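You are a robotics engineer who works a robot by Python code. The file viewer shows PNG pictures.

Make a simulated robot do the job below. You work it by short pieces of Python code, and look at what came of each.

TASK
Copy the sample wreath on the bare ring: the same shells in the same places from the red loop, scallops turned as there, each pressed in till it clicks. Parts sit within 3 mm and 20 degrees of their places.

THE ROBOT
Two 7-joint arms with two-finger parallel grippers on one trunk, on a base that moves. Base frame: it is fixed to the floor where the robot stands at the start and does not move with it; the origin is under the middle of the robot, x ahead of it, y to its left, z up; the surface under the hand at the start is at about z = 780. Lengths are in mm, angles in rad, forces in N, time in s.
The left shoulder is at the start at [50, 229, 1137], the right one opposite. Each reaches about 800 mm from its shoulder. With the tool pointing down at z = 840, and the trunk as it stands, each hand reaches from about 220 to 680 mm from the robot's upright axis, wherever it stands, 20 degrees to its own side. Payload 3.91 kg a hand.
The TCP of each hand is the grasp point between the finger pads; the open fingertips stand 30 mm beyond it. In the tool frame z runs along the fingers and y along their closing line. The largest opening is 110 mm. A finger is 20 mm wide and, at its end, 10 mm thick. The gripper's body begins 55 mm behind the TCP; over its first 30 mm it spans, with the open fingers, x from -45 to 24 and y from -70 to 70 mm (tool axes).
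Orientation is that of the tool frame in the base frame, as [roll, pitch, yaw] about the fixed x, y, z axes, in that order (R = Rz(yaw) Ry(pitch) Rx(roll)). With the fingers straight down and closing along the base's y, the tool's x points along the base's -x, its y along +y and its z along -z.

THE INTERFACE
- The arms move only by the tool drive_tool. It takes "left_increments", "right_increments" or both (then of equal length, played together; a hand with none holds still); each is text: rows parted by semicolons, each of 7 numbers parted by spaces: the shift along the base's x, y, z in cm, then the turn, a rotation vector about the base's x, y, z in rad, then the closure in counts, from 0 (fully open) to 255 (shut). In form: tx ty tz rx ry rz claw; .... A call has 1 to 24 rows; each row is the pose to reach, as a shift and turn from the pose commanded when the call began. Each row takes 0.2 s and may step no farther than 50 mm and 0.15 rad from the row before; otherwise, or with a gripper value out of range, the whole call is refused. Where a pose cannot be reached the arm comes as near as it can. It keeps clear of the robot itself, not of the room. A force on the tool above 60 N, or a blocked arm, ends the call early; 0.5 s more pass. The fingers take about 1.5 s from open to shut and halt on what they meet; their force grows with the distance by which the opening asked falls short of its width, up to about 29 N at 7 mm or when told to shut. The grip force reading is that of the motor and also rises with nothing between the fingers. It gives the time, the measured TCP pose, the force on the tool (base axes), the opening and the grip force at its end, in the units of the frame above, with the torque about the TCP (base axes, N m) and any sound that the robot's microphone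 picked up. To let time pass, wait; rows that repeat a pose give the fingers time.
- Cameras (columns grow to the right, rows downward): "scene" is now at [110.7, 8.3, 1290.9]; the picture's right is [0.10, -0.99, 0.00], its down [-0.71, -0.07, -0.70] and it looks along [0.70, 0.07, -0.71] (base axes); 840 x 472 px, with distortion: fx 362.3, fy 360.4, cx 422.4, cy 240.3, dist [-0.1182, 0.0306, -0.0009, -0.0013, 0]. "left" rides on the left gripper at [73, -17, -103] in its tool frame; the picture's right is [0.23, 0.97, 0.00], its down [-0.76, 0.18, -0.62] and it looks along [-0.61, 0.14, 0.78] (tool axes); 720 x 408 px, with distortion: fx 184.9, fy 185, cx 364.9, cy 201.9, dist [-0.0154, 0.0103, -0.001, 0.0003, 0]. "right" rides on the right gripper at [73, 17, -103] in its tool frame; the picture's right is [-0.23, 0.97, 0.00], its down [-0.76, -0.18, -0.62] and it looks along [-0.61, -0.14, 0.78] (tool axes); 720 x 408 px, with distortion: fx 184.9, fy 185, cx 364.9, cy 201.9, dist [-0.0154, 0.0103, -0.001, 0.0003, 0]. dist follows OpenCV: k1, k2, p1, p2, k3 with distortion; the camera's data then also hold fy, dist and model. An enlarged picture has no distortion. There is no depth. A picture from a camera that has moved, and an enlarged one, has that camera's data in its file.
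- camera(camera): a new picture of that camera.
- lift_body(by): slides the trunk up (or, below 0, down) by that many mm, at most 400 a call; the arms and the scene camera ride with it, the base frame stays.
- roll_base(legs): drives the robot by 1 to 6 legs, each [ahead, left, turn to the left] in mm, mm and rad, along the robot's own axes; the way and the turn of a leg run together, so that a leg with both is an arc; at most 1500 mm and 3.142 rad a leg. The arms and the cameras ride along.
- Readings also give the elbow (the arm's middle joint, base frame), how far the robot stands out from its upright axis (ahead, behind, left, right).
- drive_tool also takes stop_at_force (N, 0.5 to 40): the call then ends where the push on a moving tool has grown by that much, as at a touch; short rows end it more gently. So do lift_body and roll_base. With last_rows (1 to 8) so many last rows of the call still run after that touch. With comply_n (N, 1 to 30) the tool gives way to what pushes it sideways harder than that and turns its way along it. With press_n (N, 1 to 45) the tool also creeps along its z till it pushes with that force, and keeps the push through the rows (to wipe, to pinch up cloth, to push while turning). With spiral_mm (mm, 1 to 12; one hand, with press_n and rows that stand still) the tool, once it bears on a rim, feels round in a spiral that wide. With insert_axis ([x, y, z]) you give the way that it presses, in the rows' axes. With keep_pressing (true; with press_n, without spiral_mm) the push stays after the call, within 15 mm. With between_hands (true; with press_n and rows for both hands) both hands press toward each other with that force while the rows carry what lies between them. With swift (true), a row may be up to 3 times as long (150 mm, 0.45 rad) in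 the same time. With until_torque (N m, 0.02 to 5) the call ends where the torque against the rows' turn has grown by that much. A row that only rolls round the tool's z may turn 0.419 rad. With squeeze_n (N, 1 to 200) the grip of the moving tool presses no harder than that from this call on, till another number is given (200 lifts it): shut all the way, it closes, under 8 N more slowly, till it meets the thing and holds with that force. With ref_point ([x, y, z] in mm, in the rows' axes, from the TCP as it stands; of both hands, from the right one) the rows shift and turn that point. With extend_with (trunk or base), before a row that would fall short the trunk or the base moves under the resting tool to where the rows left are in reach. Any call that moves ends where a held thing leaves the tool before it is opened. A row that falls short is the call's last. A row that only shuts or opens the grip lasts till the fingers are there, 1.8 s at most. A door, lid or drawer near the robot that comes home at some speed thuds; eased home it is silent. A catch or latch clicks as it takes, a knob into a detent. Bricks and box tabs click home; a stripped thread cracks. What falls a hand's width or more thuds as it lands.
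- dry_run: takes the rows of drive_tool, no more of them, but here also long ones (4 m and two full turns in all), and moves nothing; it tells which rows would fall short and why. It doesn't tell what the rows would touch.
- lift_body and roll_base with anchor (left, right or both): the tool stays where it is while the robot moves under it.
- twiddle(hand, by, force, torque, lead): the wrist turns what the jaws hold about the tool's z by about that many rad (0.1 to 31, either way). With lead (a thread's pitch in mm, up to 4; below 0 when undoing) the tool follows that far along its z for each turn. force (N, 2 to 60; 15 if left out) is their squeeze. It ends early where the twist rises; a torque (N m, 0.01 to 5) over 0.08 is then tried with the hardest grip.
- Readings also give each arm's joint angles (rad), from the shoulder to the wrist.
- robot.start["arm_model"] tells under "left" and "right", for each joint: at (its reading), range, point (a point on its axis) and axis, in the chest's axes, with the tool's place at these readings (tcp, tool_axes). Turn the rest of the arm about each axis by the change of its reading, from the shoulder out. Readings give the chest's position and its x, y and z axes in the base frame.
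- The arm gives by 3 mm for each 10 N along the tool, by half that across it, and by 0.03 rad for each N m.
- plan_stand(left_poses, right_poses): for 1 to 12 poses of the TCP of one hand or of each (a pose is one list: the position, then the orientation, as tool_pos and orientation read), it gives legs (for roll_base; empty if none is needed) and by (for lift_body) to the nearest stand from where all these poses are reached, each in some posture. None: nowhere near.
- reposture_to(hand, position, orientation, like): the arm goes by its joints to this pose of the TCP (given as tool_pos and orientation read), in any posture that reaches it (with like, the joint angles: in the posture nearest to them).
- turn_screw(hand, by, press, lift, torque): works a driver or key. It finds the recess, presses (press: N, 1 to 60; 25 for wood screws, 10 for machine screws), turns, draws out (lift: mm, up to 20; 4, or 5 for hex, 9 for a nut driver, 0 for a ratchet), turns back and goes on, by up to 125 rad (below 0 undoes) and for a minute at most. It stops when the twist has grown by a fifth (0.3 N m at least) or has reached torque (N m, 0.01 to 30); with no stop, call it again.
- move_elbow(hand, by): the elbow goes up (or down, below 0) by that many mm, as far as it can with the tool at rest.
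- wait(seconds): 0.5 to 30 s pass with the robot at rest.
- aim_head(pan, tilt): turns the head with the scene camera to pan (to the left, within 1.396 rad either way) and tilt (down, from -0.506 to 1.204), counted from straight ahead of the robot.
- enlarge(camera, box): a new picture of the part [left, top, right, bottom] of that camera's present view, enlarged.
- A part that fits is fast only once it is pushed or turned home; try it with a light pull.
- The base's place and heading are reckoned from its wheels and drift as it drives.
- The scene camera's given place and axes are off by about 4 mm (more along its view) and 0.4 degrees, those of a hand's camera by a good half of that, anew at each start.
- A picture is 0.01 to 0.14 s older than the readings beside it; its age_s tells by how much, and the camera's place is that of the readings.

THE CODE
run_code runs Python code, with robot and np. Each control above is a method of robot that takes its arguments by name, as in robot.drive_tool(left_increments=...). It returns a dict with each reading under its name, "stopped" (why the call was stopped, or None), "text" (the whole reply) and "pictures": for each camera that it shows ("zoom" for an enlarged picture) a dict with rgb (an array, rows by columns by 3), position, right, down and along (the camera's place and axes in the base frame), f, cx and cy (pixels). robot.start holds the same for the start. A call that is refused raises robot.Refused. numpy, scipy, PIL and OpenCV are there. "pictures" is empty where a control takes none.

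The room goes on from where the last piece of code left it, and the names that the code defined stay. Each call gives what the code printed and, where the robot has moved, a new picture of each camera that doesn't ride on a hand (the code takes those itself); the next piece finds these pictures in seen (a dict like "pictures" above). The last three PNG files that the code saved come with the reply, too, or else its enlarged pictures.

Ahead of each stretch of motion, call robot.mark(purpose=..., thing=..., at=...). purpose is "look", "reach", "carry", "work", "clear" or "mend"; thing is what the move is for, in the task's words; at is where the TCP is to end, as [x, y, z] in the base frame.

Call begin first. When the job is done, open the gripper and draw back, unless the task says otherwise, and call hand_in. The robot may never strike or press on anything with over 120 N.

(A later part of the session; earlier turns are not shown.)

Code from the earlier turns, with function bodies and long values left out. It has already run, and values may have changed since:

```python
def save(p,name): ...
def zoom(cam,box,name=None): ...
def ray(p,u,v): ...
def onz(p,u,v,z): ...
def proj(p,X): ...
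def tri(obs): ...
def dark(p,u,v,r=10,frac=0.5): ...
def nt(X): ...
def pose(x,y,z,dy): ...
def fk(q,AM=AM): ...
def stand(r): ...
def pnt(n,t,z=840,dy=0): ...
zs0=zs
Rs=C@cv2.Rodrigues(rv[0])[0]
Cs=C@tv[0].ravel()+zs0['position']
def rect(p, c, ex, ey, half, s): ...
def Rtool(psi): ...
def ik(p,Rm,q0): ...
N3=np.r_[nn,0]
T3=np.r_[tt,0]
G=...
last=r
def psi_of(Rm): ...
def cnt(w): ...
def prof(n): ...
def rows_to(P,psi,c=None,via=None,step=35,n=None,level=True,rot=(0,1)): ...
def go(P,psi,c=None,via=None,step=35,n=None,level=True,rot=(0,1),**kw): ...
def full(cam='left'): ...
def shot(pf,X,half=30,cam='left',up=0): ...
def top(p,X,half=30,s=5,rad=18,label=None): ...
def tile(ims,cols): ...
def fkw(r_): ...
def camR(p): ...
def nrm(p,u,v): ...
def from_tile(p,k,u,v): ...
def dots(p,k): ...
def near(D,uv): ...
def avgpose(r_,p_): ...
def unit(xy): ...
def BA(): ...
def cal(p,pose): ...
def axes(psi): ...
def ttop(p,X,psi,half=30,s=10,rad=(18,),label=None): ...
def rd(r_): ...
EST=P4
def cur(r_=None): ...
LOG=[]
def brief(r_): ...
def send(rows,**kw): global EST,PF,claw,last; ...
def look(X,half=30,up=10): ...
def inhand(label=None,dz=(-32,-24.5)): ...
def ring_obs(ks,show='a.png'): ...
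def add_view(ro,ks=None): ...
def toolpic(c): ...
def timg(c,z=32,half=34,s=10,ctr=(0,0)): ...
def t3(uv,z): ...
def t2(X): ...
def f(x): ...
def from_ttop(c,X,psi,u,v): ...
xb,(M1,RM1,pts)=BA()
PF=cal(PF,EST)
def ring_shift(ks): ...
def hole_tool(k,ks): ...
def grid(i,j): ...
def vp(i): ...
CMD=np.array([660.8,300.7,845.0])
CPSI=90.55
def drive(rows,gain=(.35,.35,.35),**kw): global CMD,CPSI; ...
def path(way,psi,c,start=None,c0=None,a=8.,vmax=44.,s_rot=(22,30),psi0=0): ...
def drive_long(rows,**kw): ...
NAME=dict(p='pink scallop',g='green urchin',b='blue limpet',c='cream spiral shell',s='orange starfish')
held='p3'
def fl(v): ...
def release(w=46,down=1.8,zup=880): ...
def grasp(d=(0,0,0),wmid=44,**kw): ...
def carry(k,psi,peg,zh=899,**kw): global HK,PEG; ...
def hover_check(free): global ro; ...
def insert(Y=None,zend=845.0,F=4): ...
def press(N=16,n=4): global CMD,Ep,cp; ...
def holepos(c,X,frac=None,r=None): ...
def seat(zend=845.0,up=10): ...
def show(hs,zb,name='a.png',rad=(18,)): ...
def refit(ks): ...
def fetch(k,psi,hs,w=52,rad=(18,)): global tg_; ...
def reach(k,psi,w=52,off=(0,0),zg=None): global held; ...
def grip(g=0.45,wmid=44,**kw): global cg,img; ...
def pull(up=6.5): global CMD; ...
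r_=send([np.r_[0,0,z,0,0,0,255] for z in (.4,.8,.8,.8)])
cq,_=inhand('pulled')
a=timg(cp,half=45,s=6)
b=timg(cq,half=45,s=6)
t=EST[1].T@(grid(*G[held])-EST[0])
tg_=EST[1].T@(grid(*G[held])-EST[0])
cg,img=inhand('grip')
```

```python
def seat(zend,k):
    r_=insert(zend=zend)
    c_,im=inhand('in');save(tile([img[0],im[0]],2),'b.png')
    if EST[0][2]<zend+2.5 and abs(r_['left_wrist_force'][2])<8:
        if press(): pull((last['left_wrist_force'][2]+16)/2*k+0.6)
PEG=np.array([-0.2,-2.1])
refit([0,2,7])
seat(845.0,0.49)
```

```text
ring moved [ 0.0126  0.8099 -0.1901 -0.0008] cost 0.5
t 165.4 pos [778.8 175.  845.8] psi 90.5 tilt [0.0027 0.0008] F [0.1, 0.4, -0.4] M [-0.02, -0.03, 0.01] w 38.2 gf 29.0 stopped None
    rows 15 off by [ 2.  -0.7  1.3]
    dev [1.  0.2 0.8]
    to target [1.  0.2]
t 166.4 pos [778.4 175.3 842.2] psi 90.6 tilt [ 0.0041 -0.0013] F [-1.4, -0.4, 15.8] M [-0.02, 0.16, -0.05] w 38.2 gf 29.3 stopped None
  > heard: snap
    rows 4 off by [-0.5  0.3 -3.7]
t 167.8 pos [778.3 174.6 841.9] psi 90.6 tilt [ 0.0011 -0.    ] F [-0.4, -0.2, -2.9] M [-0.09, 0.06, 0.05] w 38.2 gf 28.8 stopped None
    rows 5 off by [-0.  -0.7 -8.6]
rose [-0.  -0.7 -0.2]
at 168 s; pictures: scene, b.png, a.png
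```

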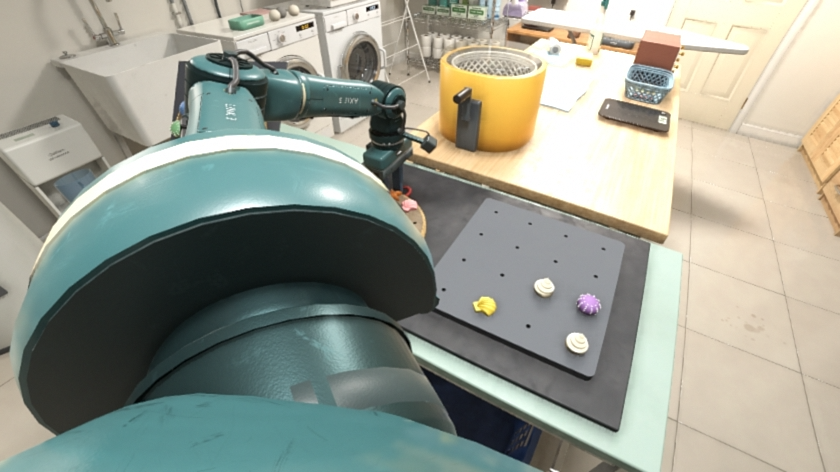

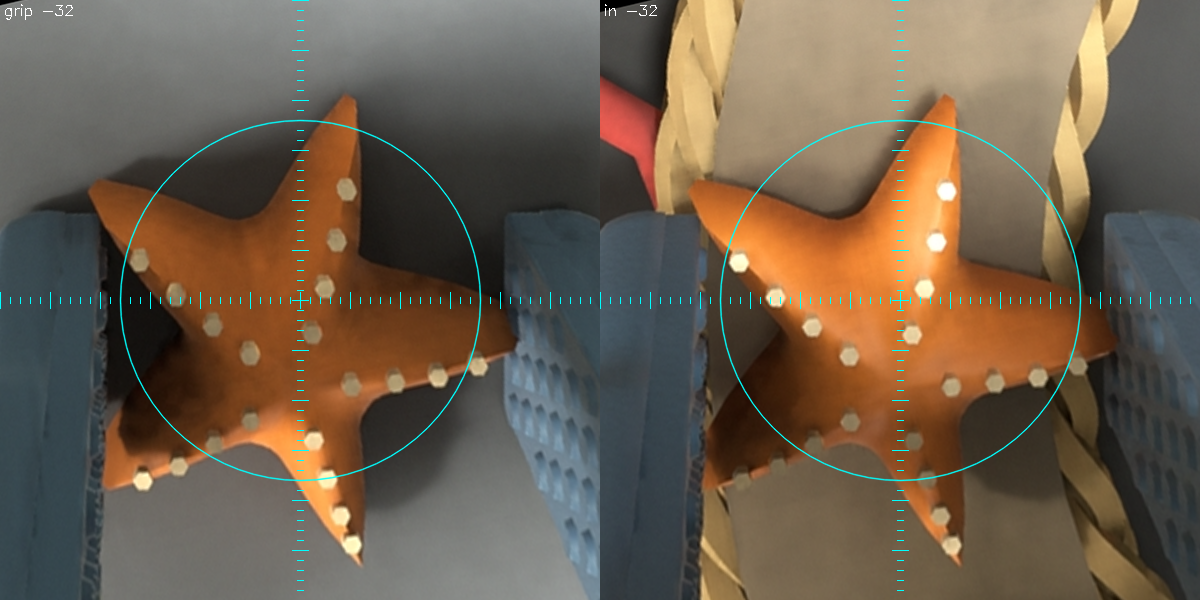

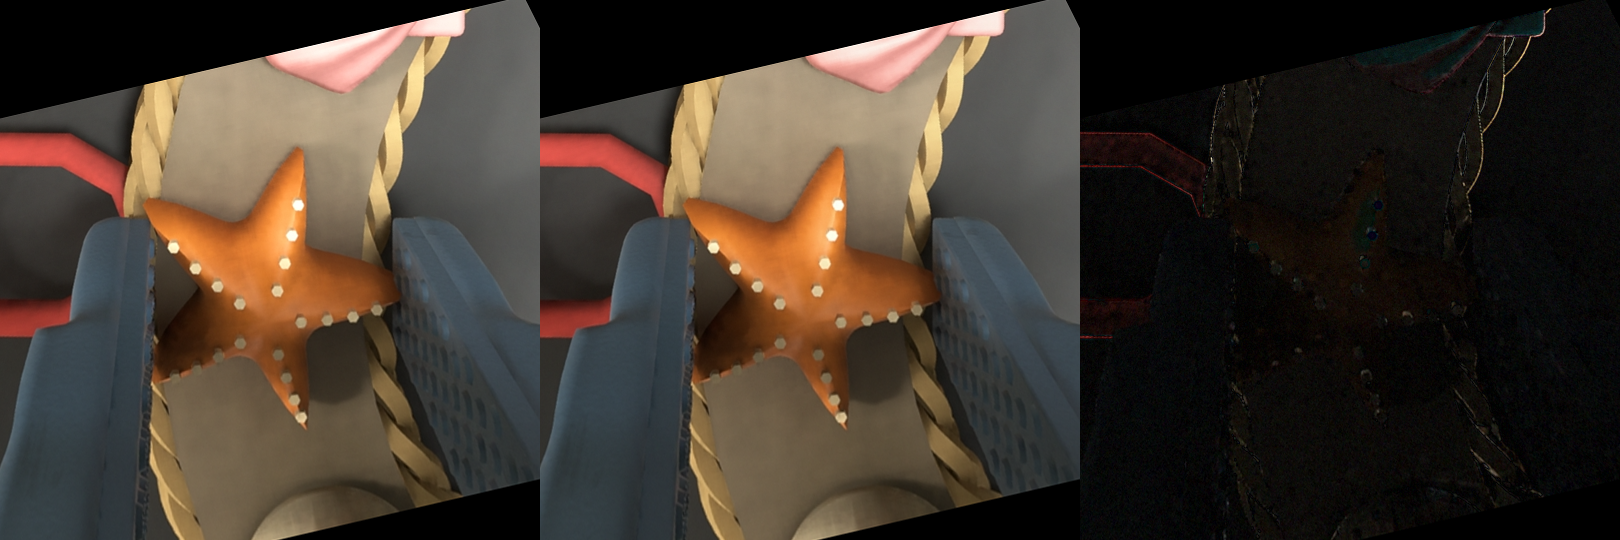

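```python
OFF=(0,0);ZG=32.2
def release(w=48,down=1.8,zup=880):
    robot.mark(purpose="clear",thing=NAME[held[0]],at=fl([CMD[0],CMD[1],zup]))
    return drive([np.r_[0,0,-down,0,0,0,255],np.r_[0,0,-down,0,0,0,cnt(w)]],gain=(.2,.2,.5))
fetch('c2',74,(0,36),w=48,rad=(16,))
```

```text
t 168.5 pos [779.5 175.1 841.9] psi 90.6 tilt [ 0.0017 -0.0003] F [0.1, -0.1, -0.5] M [0.01, -0.02, 0.0] w 47.4 gf 0.1 stopped None
    rows 2 off by [1.2 0.5 0.8]
    dev [ 1.4  0.3 -0. ]
t 172.0 pos [ 590.4 -150.7  836.7] psi 73.9 tilt [0.0017 0.0017] F [0.9, 0.4, 3.8] M [0.01, 0.08, 0.0] w 47.2 gf 0.1 stopped None
    rows 16 off by [-1.6 -0.7 -1. ]
    dev [-0.4 -0.5 -1.1]
before [-0.5 -0.1 31.1] [0.946, 1.059, -1.131, 1.815, -1.883, 1.529, -0.6]
t 173.0 pos [ 590.5 -150.2  836.7] psi 73.8 tilt [0.0006 0.0017] F [-0.2, 0.3, -0.2] M [0.02, -0.02, 0.04] w 31.2 gf 28.8 stopped None
    rows 3 off by [-0.   0.3 -0.4]
    dev [-0.3  0.  -1.1]
tray hole in tool [-0.1 -0.3 31.1]
at 173 s; pictures: scene, a.png
```

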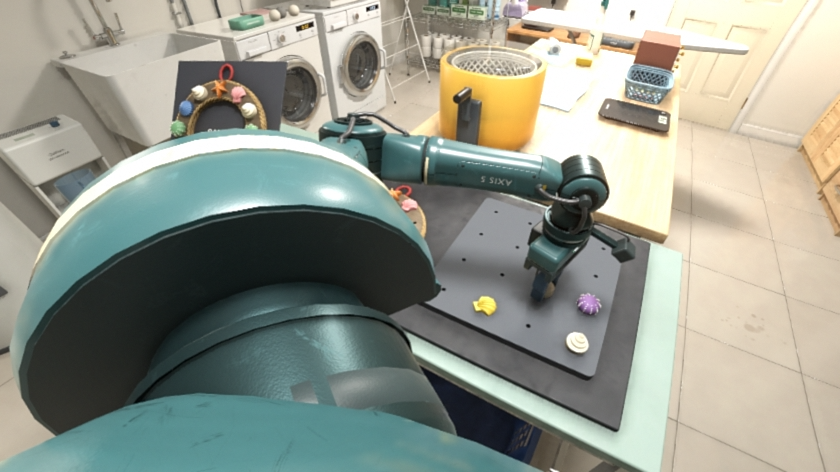

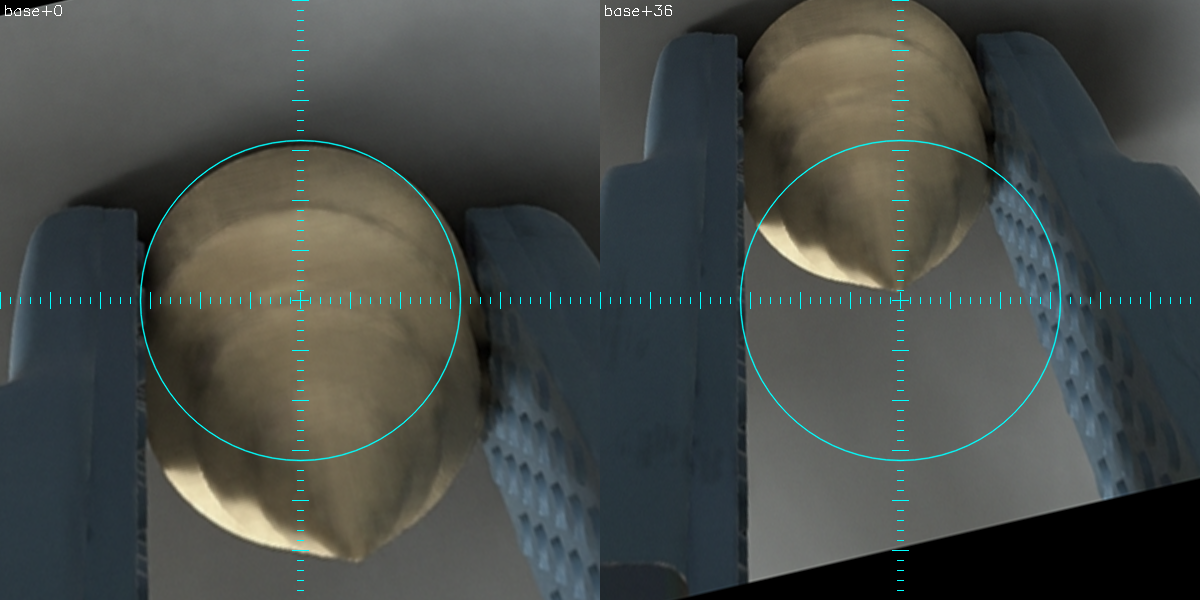

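```python
carry(7,60,(0.6,-0.15),zh=903)
hover_check([2,7]);save(PF,'c.png');print(last['left_joint angles'],last['left_elbow'])
```

```text
t 177.0 pos [617.7 276.2 904.5] psi 60.1 tilt [0.0004 0.0051] F [0.0, -0.4, 0.1] M [0.0, 0.02, 0.02] w 30.8 gf 29.2 stopped None
    rows 18 off by [2.  0.3 2.2]
    dev [1.8 0.3 1.5]
2 dn,dt [0.3  0.32]
7 dn,dt [-0.05  0.05]
[0.969, 2.241, -1.532, 1.848, -1.314, 1.058, -1.99] [365.7, 357.7, 1236.7]
at 177 s; pictures: scene, b.png, a.png, c.png
```

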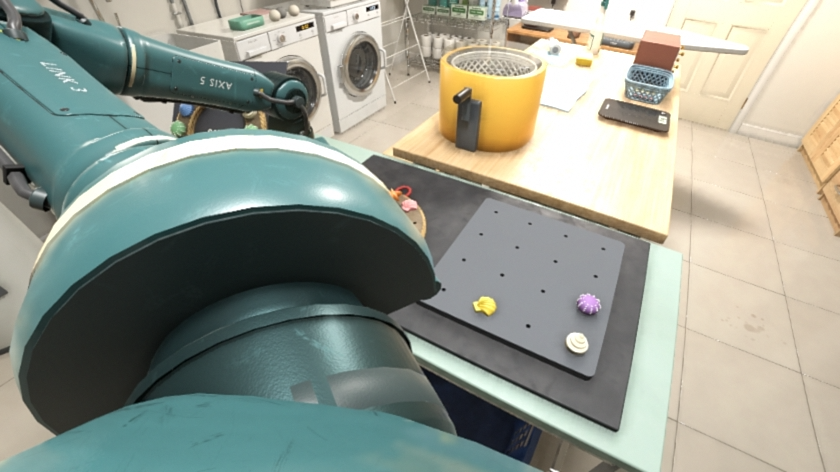

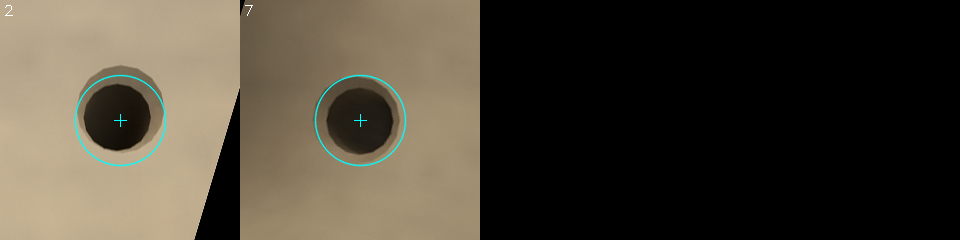

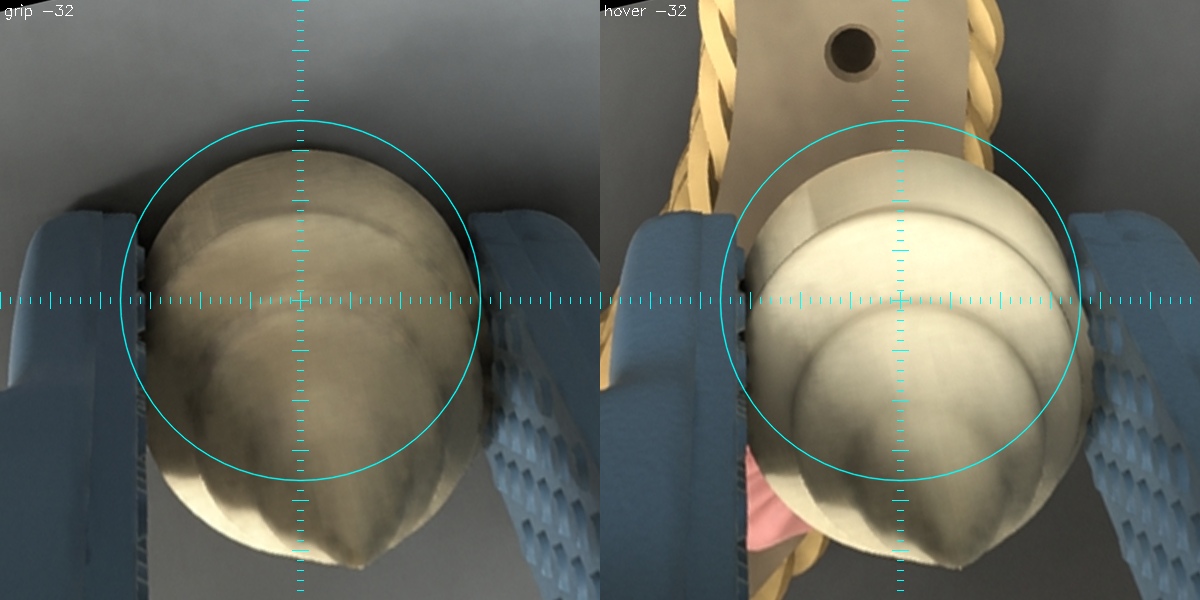

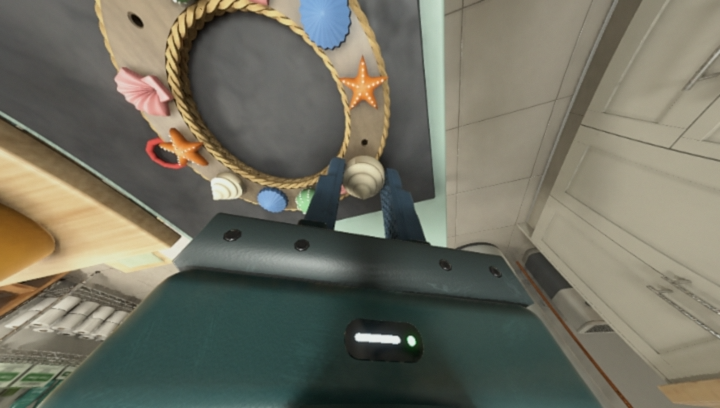

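```python
refit([2,7])
seat(844.5,0.42)
```

```text
ring moved [0.1196 0.2008 0.0451 0.0022] cost 0.0
t 180.3 pos [615.3 276.9 844.4] psi 60.1 tilt [0.0002 0.004 ] F [0.6, -0.4, -0.5] M [-0.04, 0.01, -0.02] w 30.8 gf 29.1 stopped None
    rows 15 off by [-1.7  0.8 -1.1]
    dev [-0.5  1.  -0.1]
    to target [-0.5  1. ]
t 181.3 pos [616.1 276.  842.3] psi 60.1 tilt [0.0019 0.0031] F [-1.5, -1.0, 16.5] M [-0.07, 0.1, -0.01] w 30.8 gf 28.8 stopped None
  > heard: snap
    rows 4 off by [ 0.7 -1.  -2.2]
t 182.4 pos [615.3 277.7 842.7] psi 60.1 tilt [0.0007 0.0042] F [0.9, -0.7, -1.9] M [-0.08, -0.07, -0.06] w 30.8 gf 29.2 stopped None
    rows 5 off by [-0.7  1.8 -7. ]
rose [-0.7  1.8  0.4]
at 182 s; pictures: scene, b.png, a.png
```

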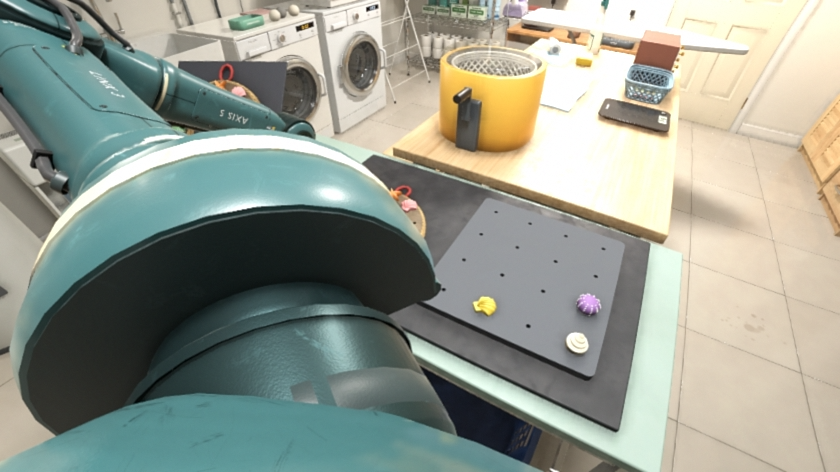

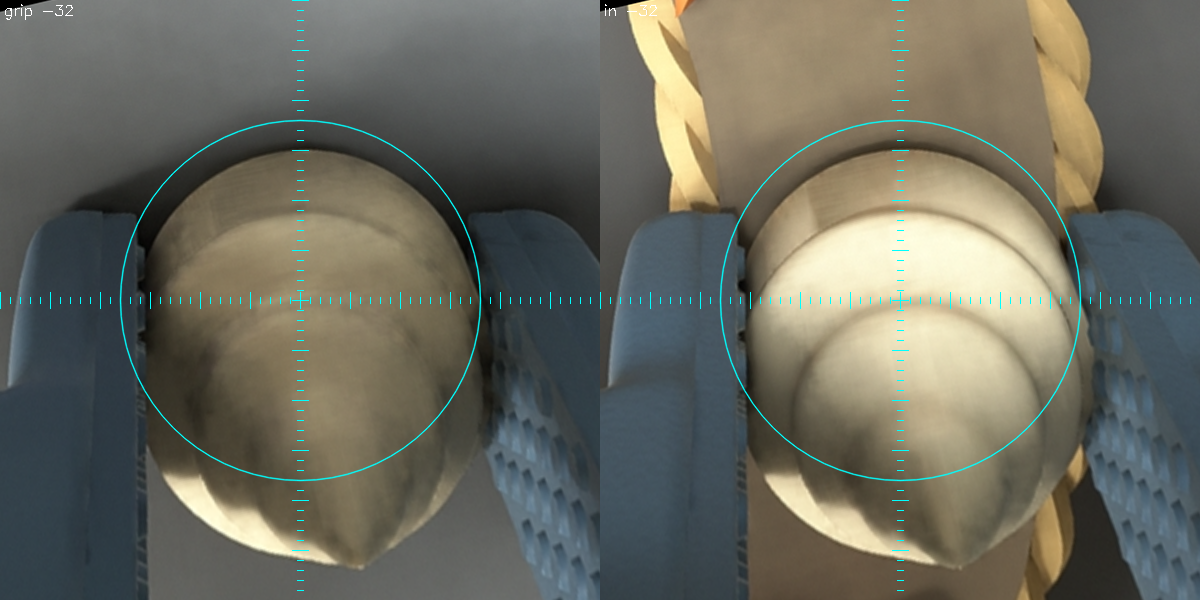

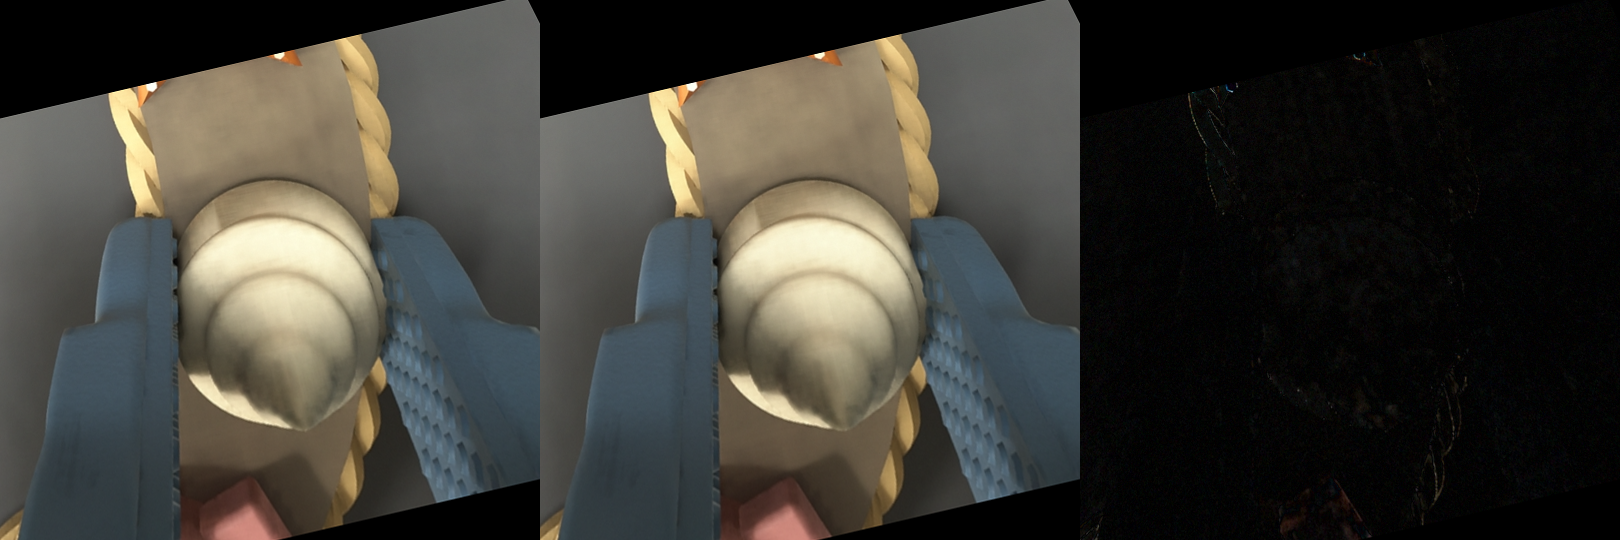

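```python
ZG=33.0
fetch('c3',46,(0,36),w=48,rad=(16,))
```

```text
t 183.1 pos [616.  278.9 842. ] psi 60.1 tilt [0.0017 0.0035] F [0.1, 0.0, 0.2] M [0.02, 0.02, 0.01] w 48.2 gf 0.0 stopped None
    rows 2 off by [0.7 1.1 0.3]
    dev [ 0.2  2.7 -0.3]
t 187.4 pos [ 492.3 -199.4  839.6] psi 45.8 tilt [-0.0006  0.0026] F [0.0, -0.5, 0.2] M [0.04, 0.0, -0.03] w 48.2 gf 0.1 stopped None
    rows 19 off by [-0.7 -2.   1.1]
    dev [-0.5  0.2  1. ]
before [-0.3 -0.5 34. ] [0.96, 0.862, -1.182, 1.969, -1.96, 1.632, -0.771]
t 188.4 pos [ 492.8 -199.3  839.4] psi 45.8 tilt [-0.0012  0.0025] F [0.6, -0.1, -0.6] M [-0.03, 0.02, 0.02] w 31.3 gf 28.9 stopped None
    rows 3 off by [0.3 0.2 0.1]
    dev [-0.   0.3  0.8]
tray hole in tool [ 0.1 -0.4 33.8]
at 188 s; pictures: scene, a.png
```

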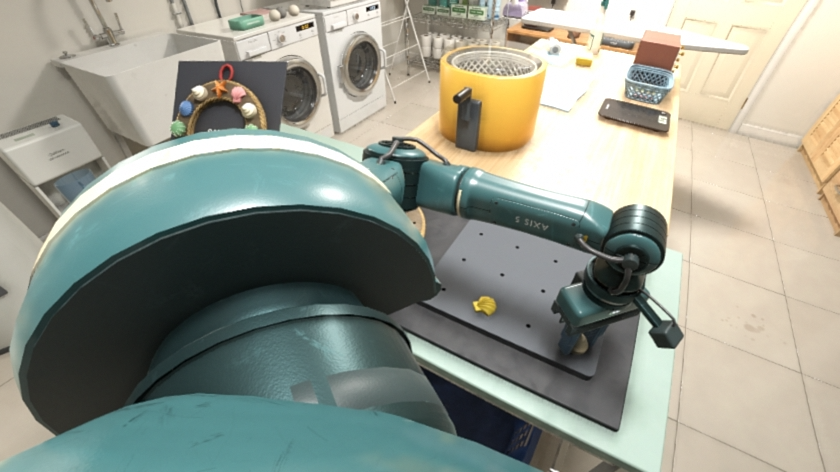

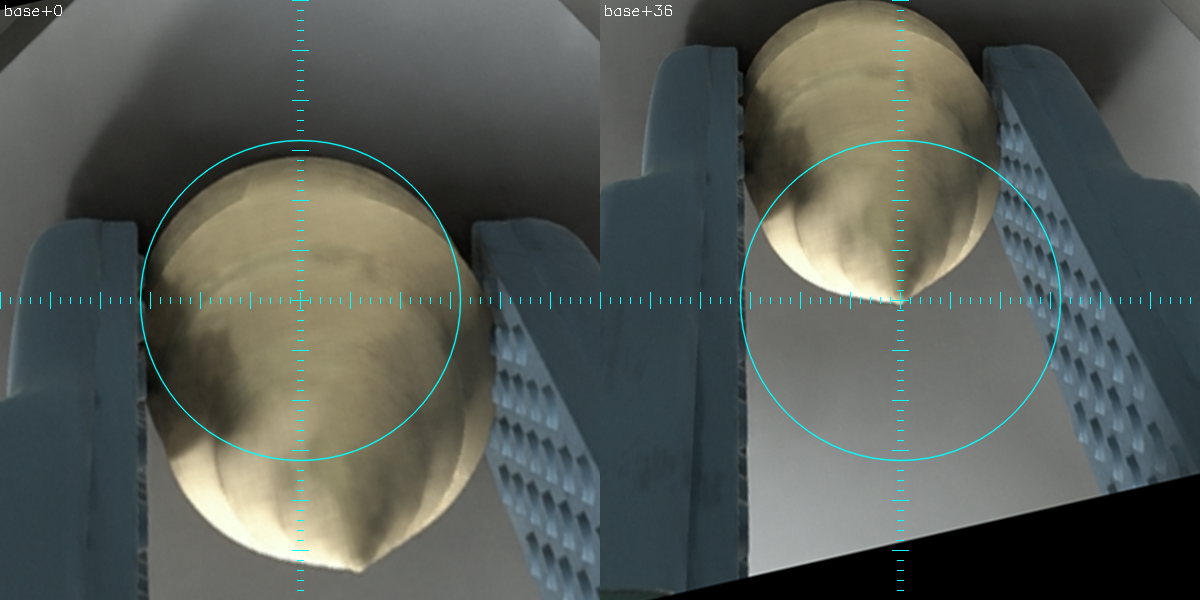

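```python
RS=np.array([0,1.,0]);carry(2,32,(-0.25,0.1),zh=904);RS=np.zeros(3)
hover_check([2]);save(PF,'c.png');print(last['left_joint angles'],last['left_elbow'])
```

```text
t 192.1 pos [707.1 107.9 903.7] psi 32.1 tilt [ 0.006  -0.0016] F [0.3, -0.6, 0.7] M [-0.01, -0.02, -0.04] w 31.3 gf 28.9 stopped None
    rows 17 off by [-0.4  0.9 -0.8]
    dev [-0.4  1.1 -0.3]
2 dn,dt [-1.18  0.58]
[0.822, 1.752, -1.084, 1.684, -1.477, 1.3, -2.077] [489.1, 300.9, 1171.0]
at 192 s; pictures: scene, b.png, a.png, c.png
```

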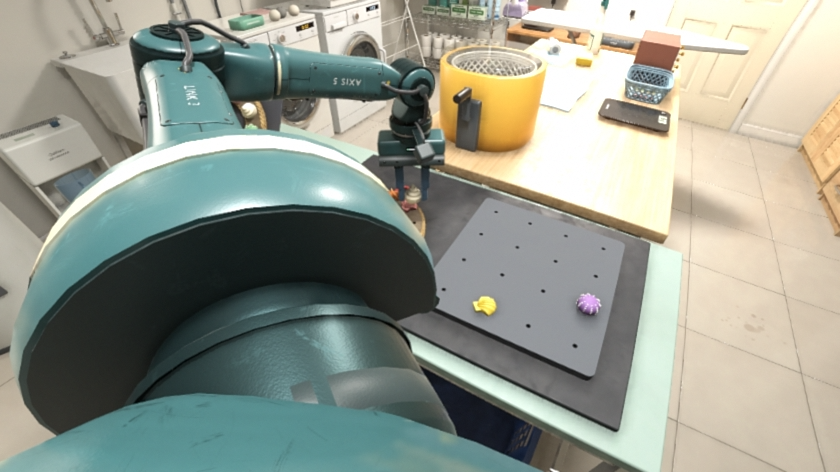

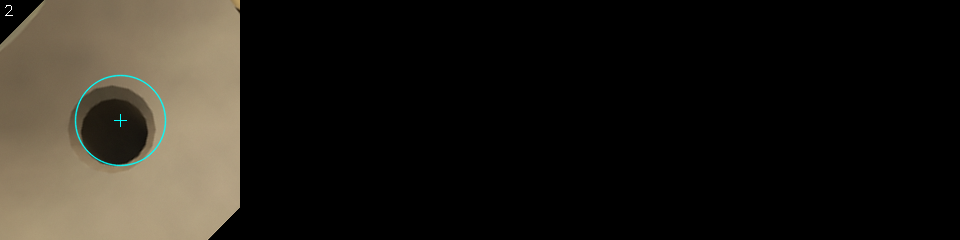

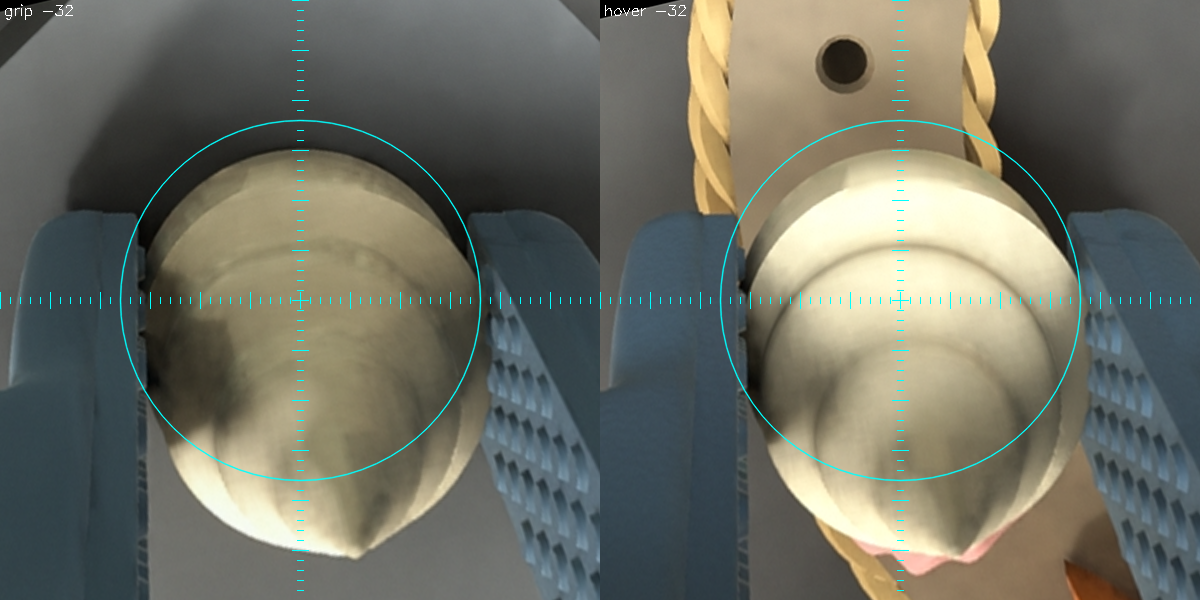

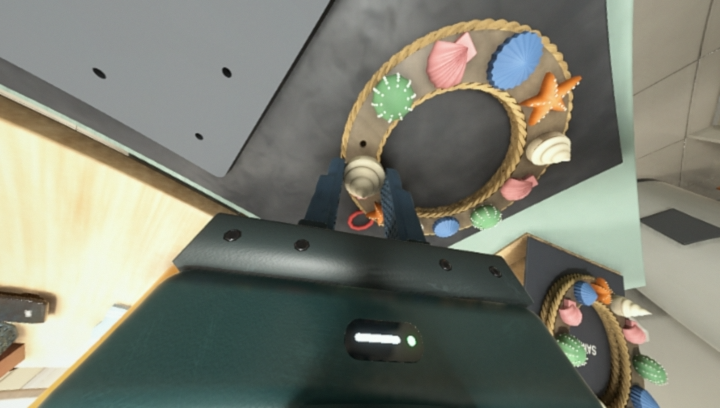

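```python
refit([2])
seat(846.7,0.46)
```

```text
ring moved [-0.8702  0.9169 -0.002  -0.001 ] cost 0.0
t 195.4 pos [706.8 106.9 847.5] psi 32.2 tilt [ 0.0063 -0.0015] F [-0.5, 0.4, 0.4] M [-0.02, 0.0, 0.03] w 31.3 gf 29.4 stopped None
    rows 15 off by [ 0.5 -0.6  1. ]
    dev [0.2 0.2 0.8]
    to target [0.2 0.2]
t 196.4 pos [706.4 106.1 845.3] psi 31.8 tilt [0.0033 0.0015] F [-1.7, 0.7, 15.7] M [0.11, 0.08, 0.05] w 31.2 gf 29.4 stopped None
  > heard: snap
    rows 4 off by [-0.3 -0.8 -2.2]
t 197.5 pos [706.6 106.  845.1] psi 31.7 tilt [ 0.0013 -0.0009] F [-0.3, 1.1, 2.1] M [0.04, -0.02, -0.02] w 31.2 gf 29.4 stopped None
    rows 5 off by [ 0.2 -0.  -8. ]
rose [ 0.2 -0.  -0.1]
at 198 s; pictures: scene, b.png, a.png
```

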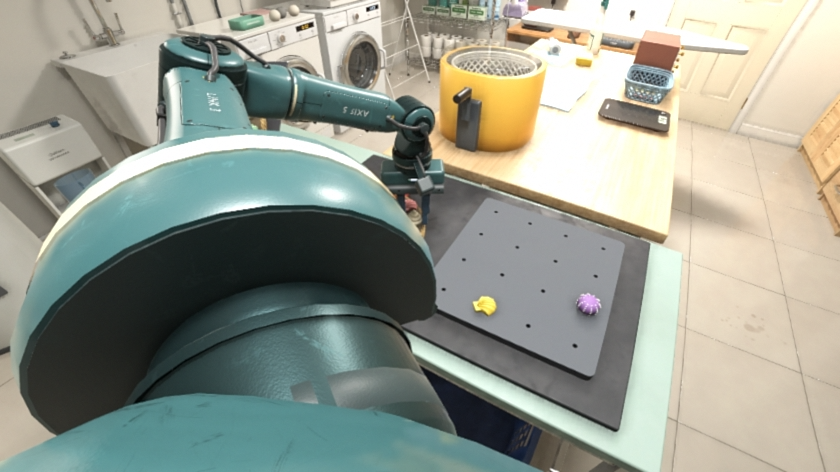

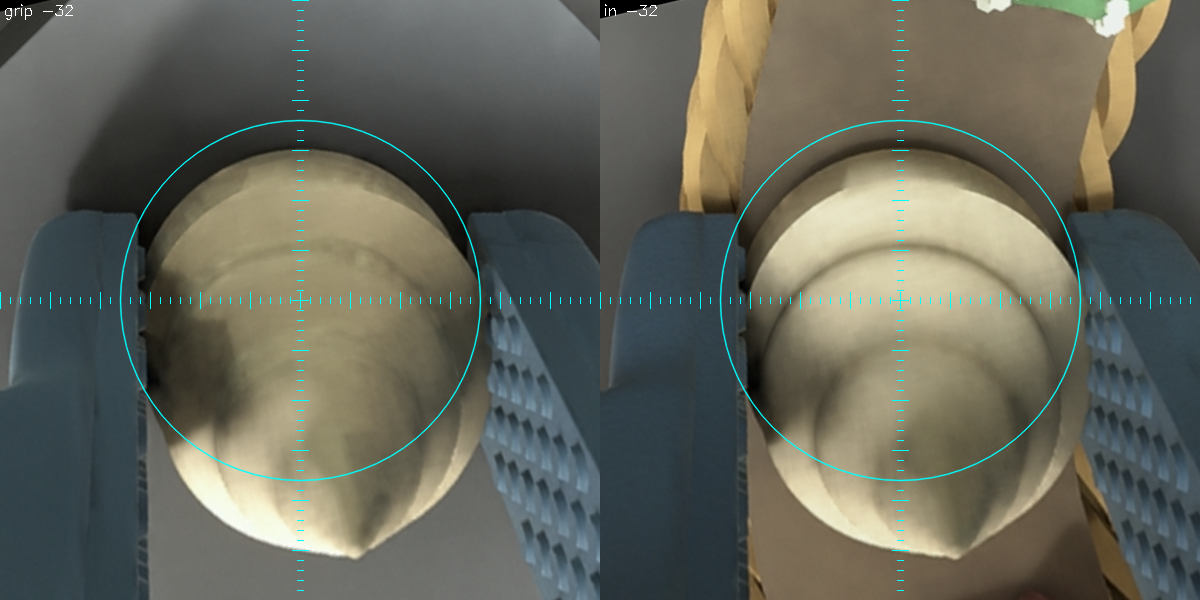

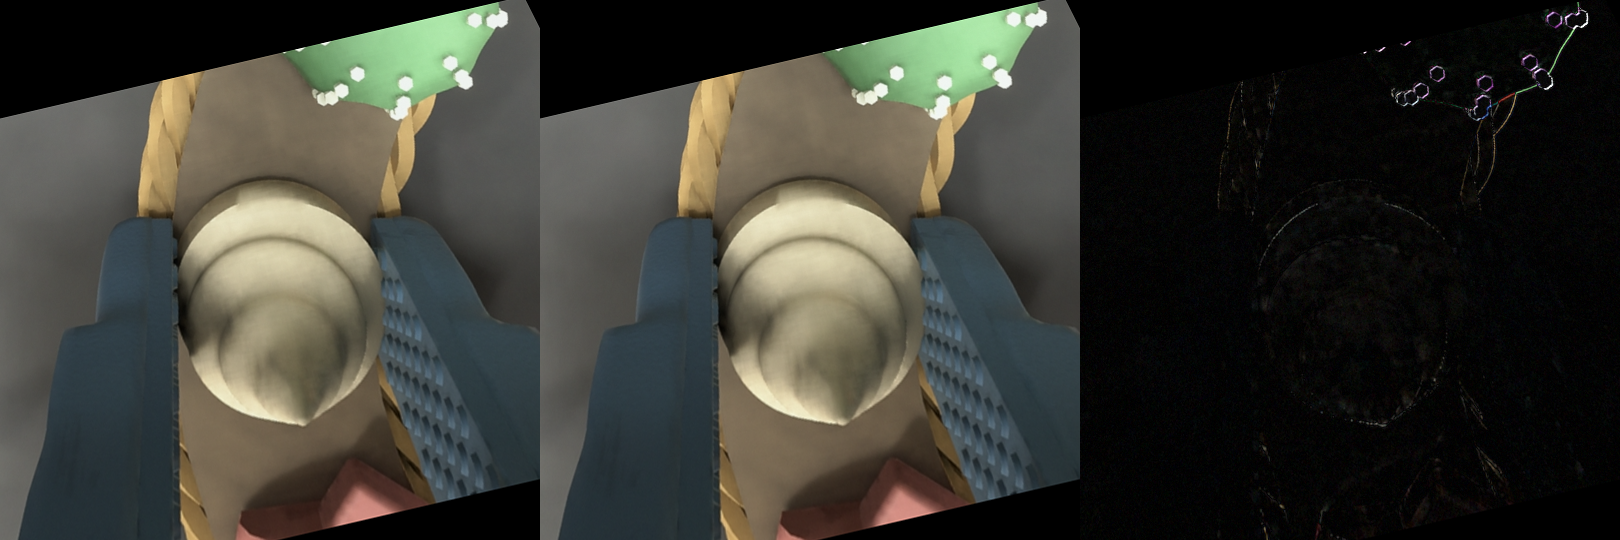

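```python
r_=send([np.r_[0,0,z,0,0,0,255] for z in (.8,1.5,1.5,1.5)])
CMD[2]=EST[0][2]-r_['left_wrist_force'][2]*0.3
print([l for l in r_['text'].split('\n') if 'mean' in l])
if 'heard' not in r_['text']:
    release(down=0.8,zup=1030)
    ex,ey=axes(CPSI);X=np.r_[(CMD+25*ex+30*ey)[:2],1030]
    robot.mark(purpose="clear",thing="wreath",at=fl(X))
    drive(path([np.r_[CMD[:2],905],X],CPSI,0,s_rot=(50,0)))
    C0=np.mean([pts['r%d'%k] for k in range(12)],0)
    cf=look(C0,160,30)
    save(np.hstack([rect(cf,C0+[0,0,9],-T3,N3,160,2.5),rect(zs0,Cs,Rs[:,0],Rs[:,1],160,2.5)]),'a.png')
    save(tile([top(look(pts['r%d'%k],30,30),pts['r%d'%k]+[0,0,1+h],half=28,s=6,label='%d  +%g'%(k,h)) for k,h in enumerate((13.4,7,36,23.6,7,9,13.4,36,7,23.6,9,36))],4),'b.png');save(PF,'c.png')
print([(r['time_s'],l) for _,_,r,_ in LOG for l in r['text'].split('\n') if 'heard' in l])
```

```text
t 198.4 pos [706.5 106.1 845.5] psi 31.7 tilt [-0.0014 -0.0006] F [-0.6, -1.5, -2.8] M [0.05, -0.03, 0.0] w 31.2 gf 29.5 stopped None
    rows 4 off by [-0.1  0.  -1.1]
['left_mean force: [0.15, -0.24, -2.22]', 'right_mean force: [0.1, 0.26, -0.17]']
t 199.1 pos [706.6 106.5 845.5] psi 31.7 tilt [ 0.0001 -0.0003] F [-0.1, 0.7, -0.1] M [0.01, 0.04, -0.01] w 48.1 gf 0.0 stopped None
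    rows 2 off by [0.1 0.4 0.8]
    dev [-0.  -0.2 -0. ]
t 201.4 pos [ 673.6  129.2 1030. ] psi 31.7 tilt [ 0.0027 -0.0029] F [0.1, -0.3, -1.4] M [0.0, 0.0, -0.01] w 109.5 gf 0.1 stopped None
    rows 10 off by [-0.9  0.4  0. ]
    dev [-0.9  0.3  0. ]
[(26.2, 'heard: snap'), (42.3, 'heard: snap'), (59.2, 'heard: snap'), (72.0, 'heard: snap'), (87.6, 'heard: snap'), (102.5, 'heard: snap'), (117.2, 'heard: snap'), (131.2, 'heard: snap'), (146.1, 'heard: snap'), (147.0, 'heard: pop'), (150.6, 'heard: snap'), (166.4, 'heard: snap'), (181.3, 'heard: snap'), (196.4, 'heard: snap')]
at 201 s; pictures: scene, a.png, b.png, c.png
```

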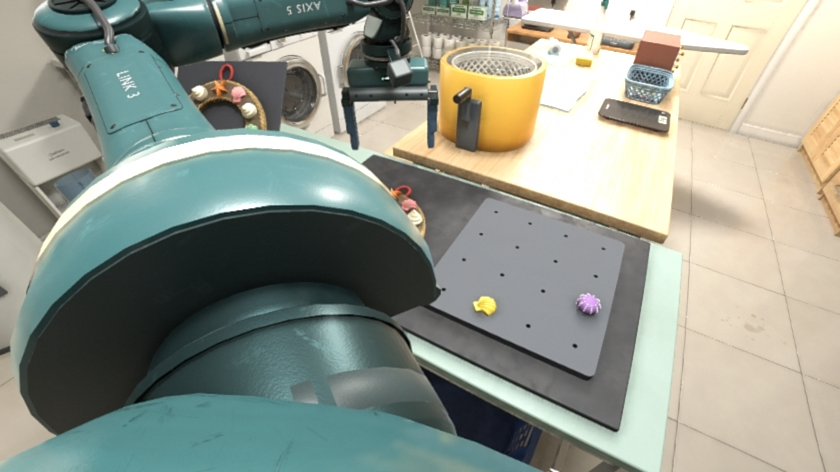

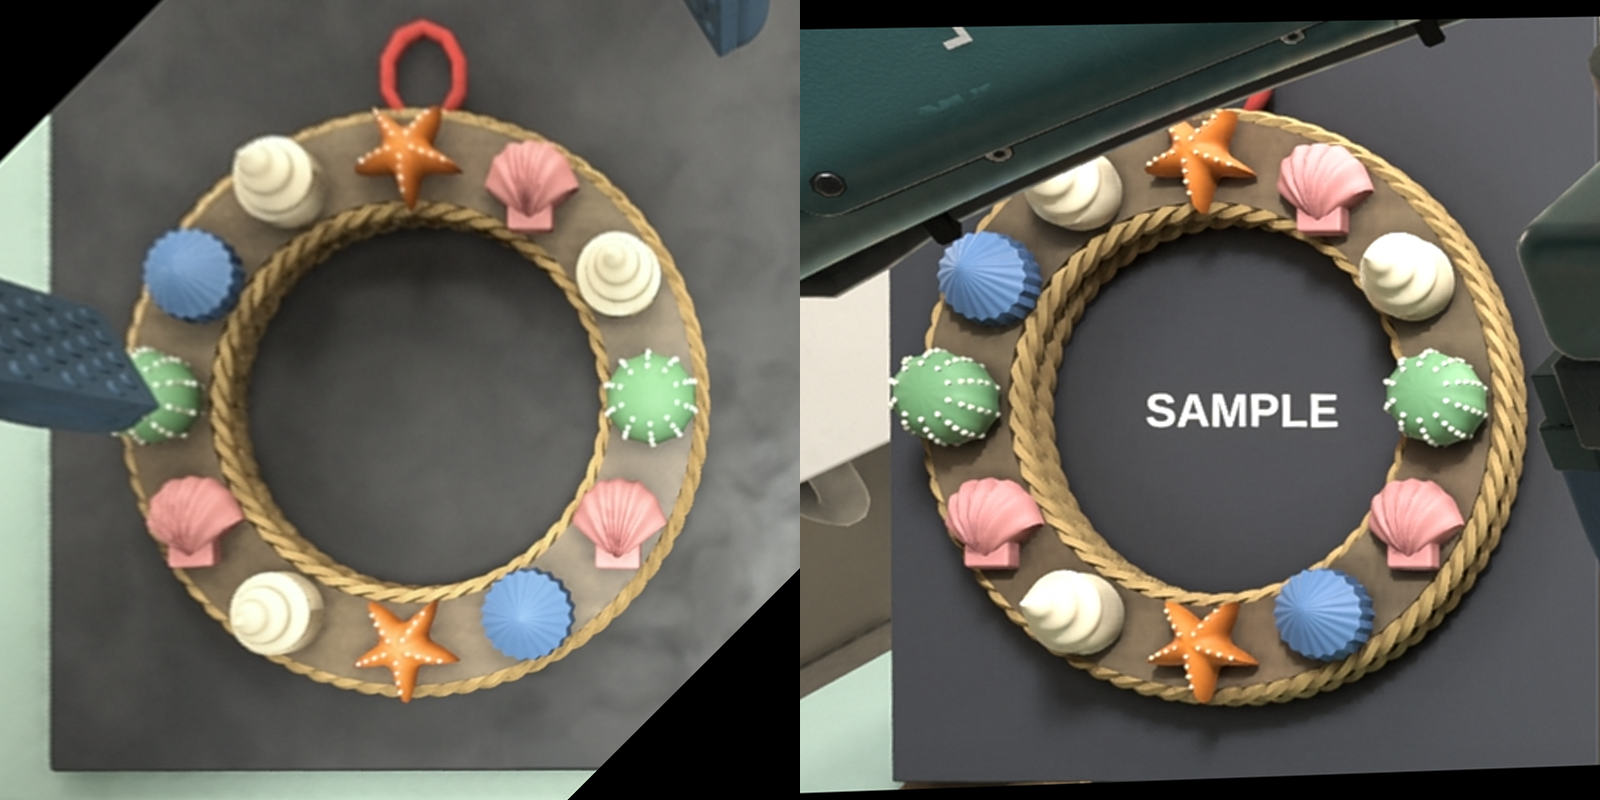

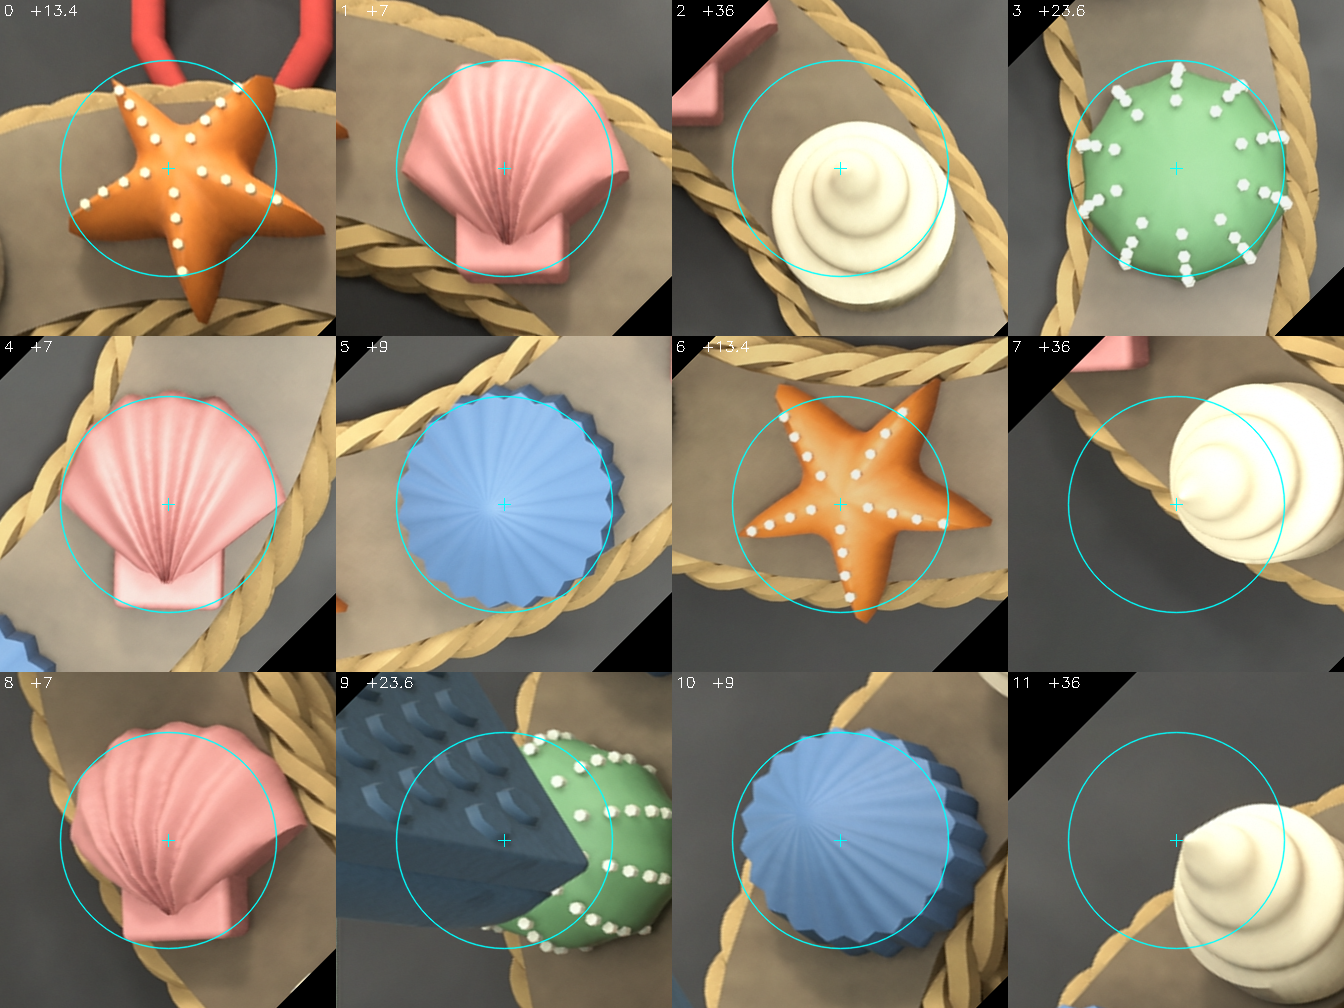

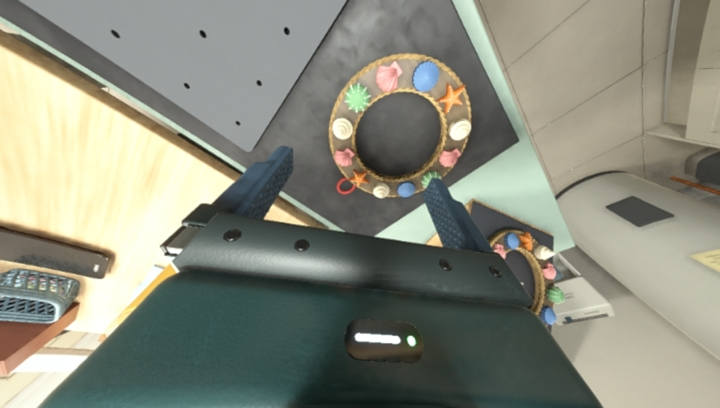

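Request:
hand_in()

```text
Handed in.
```

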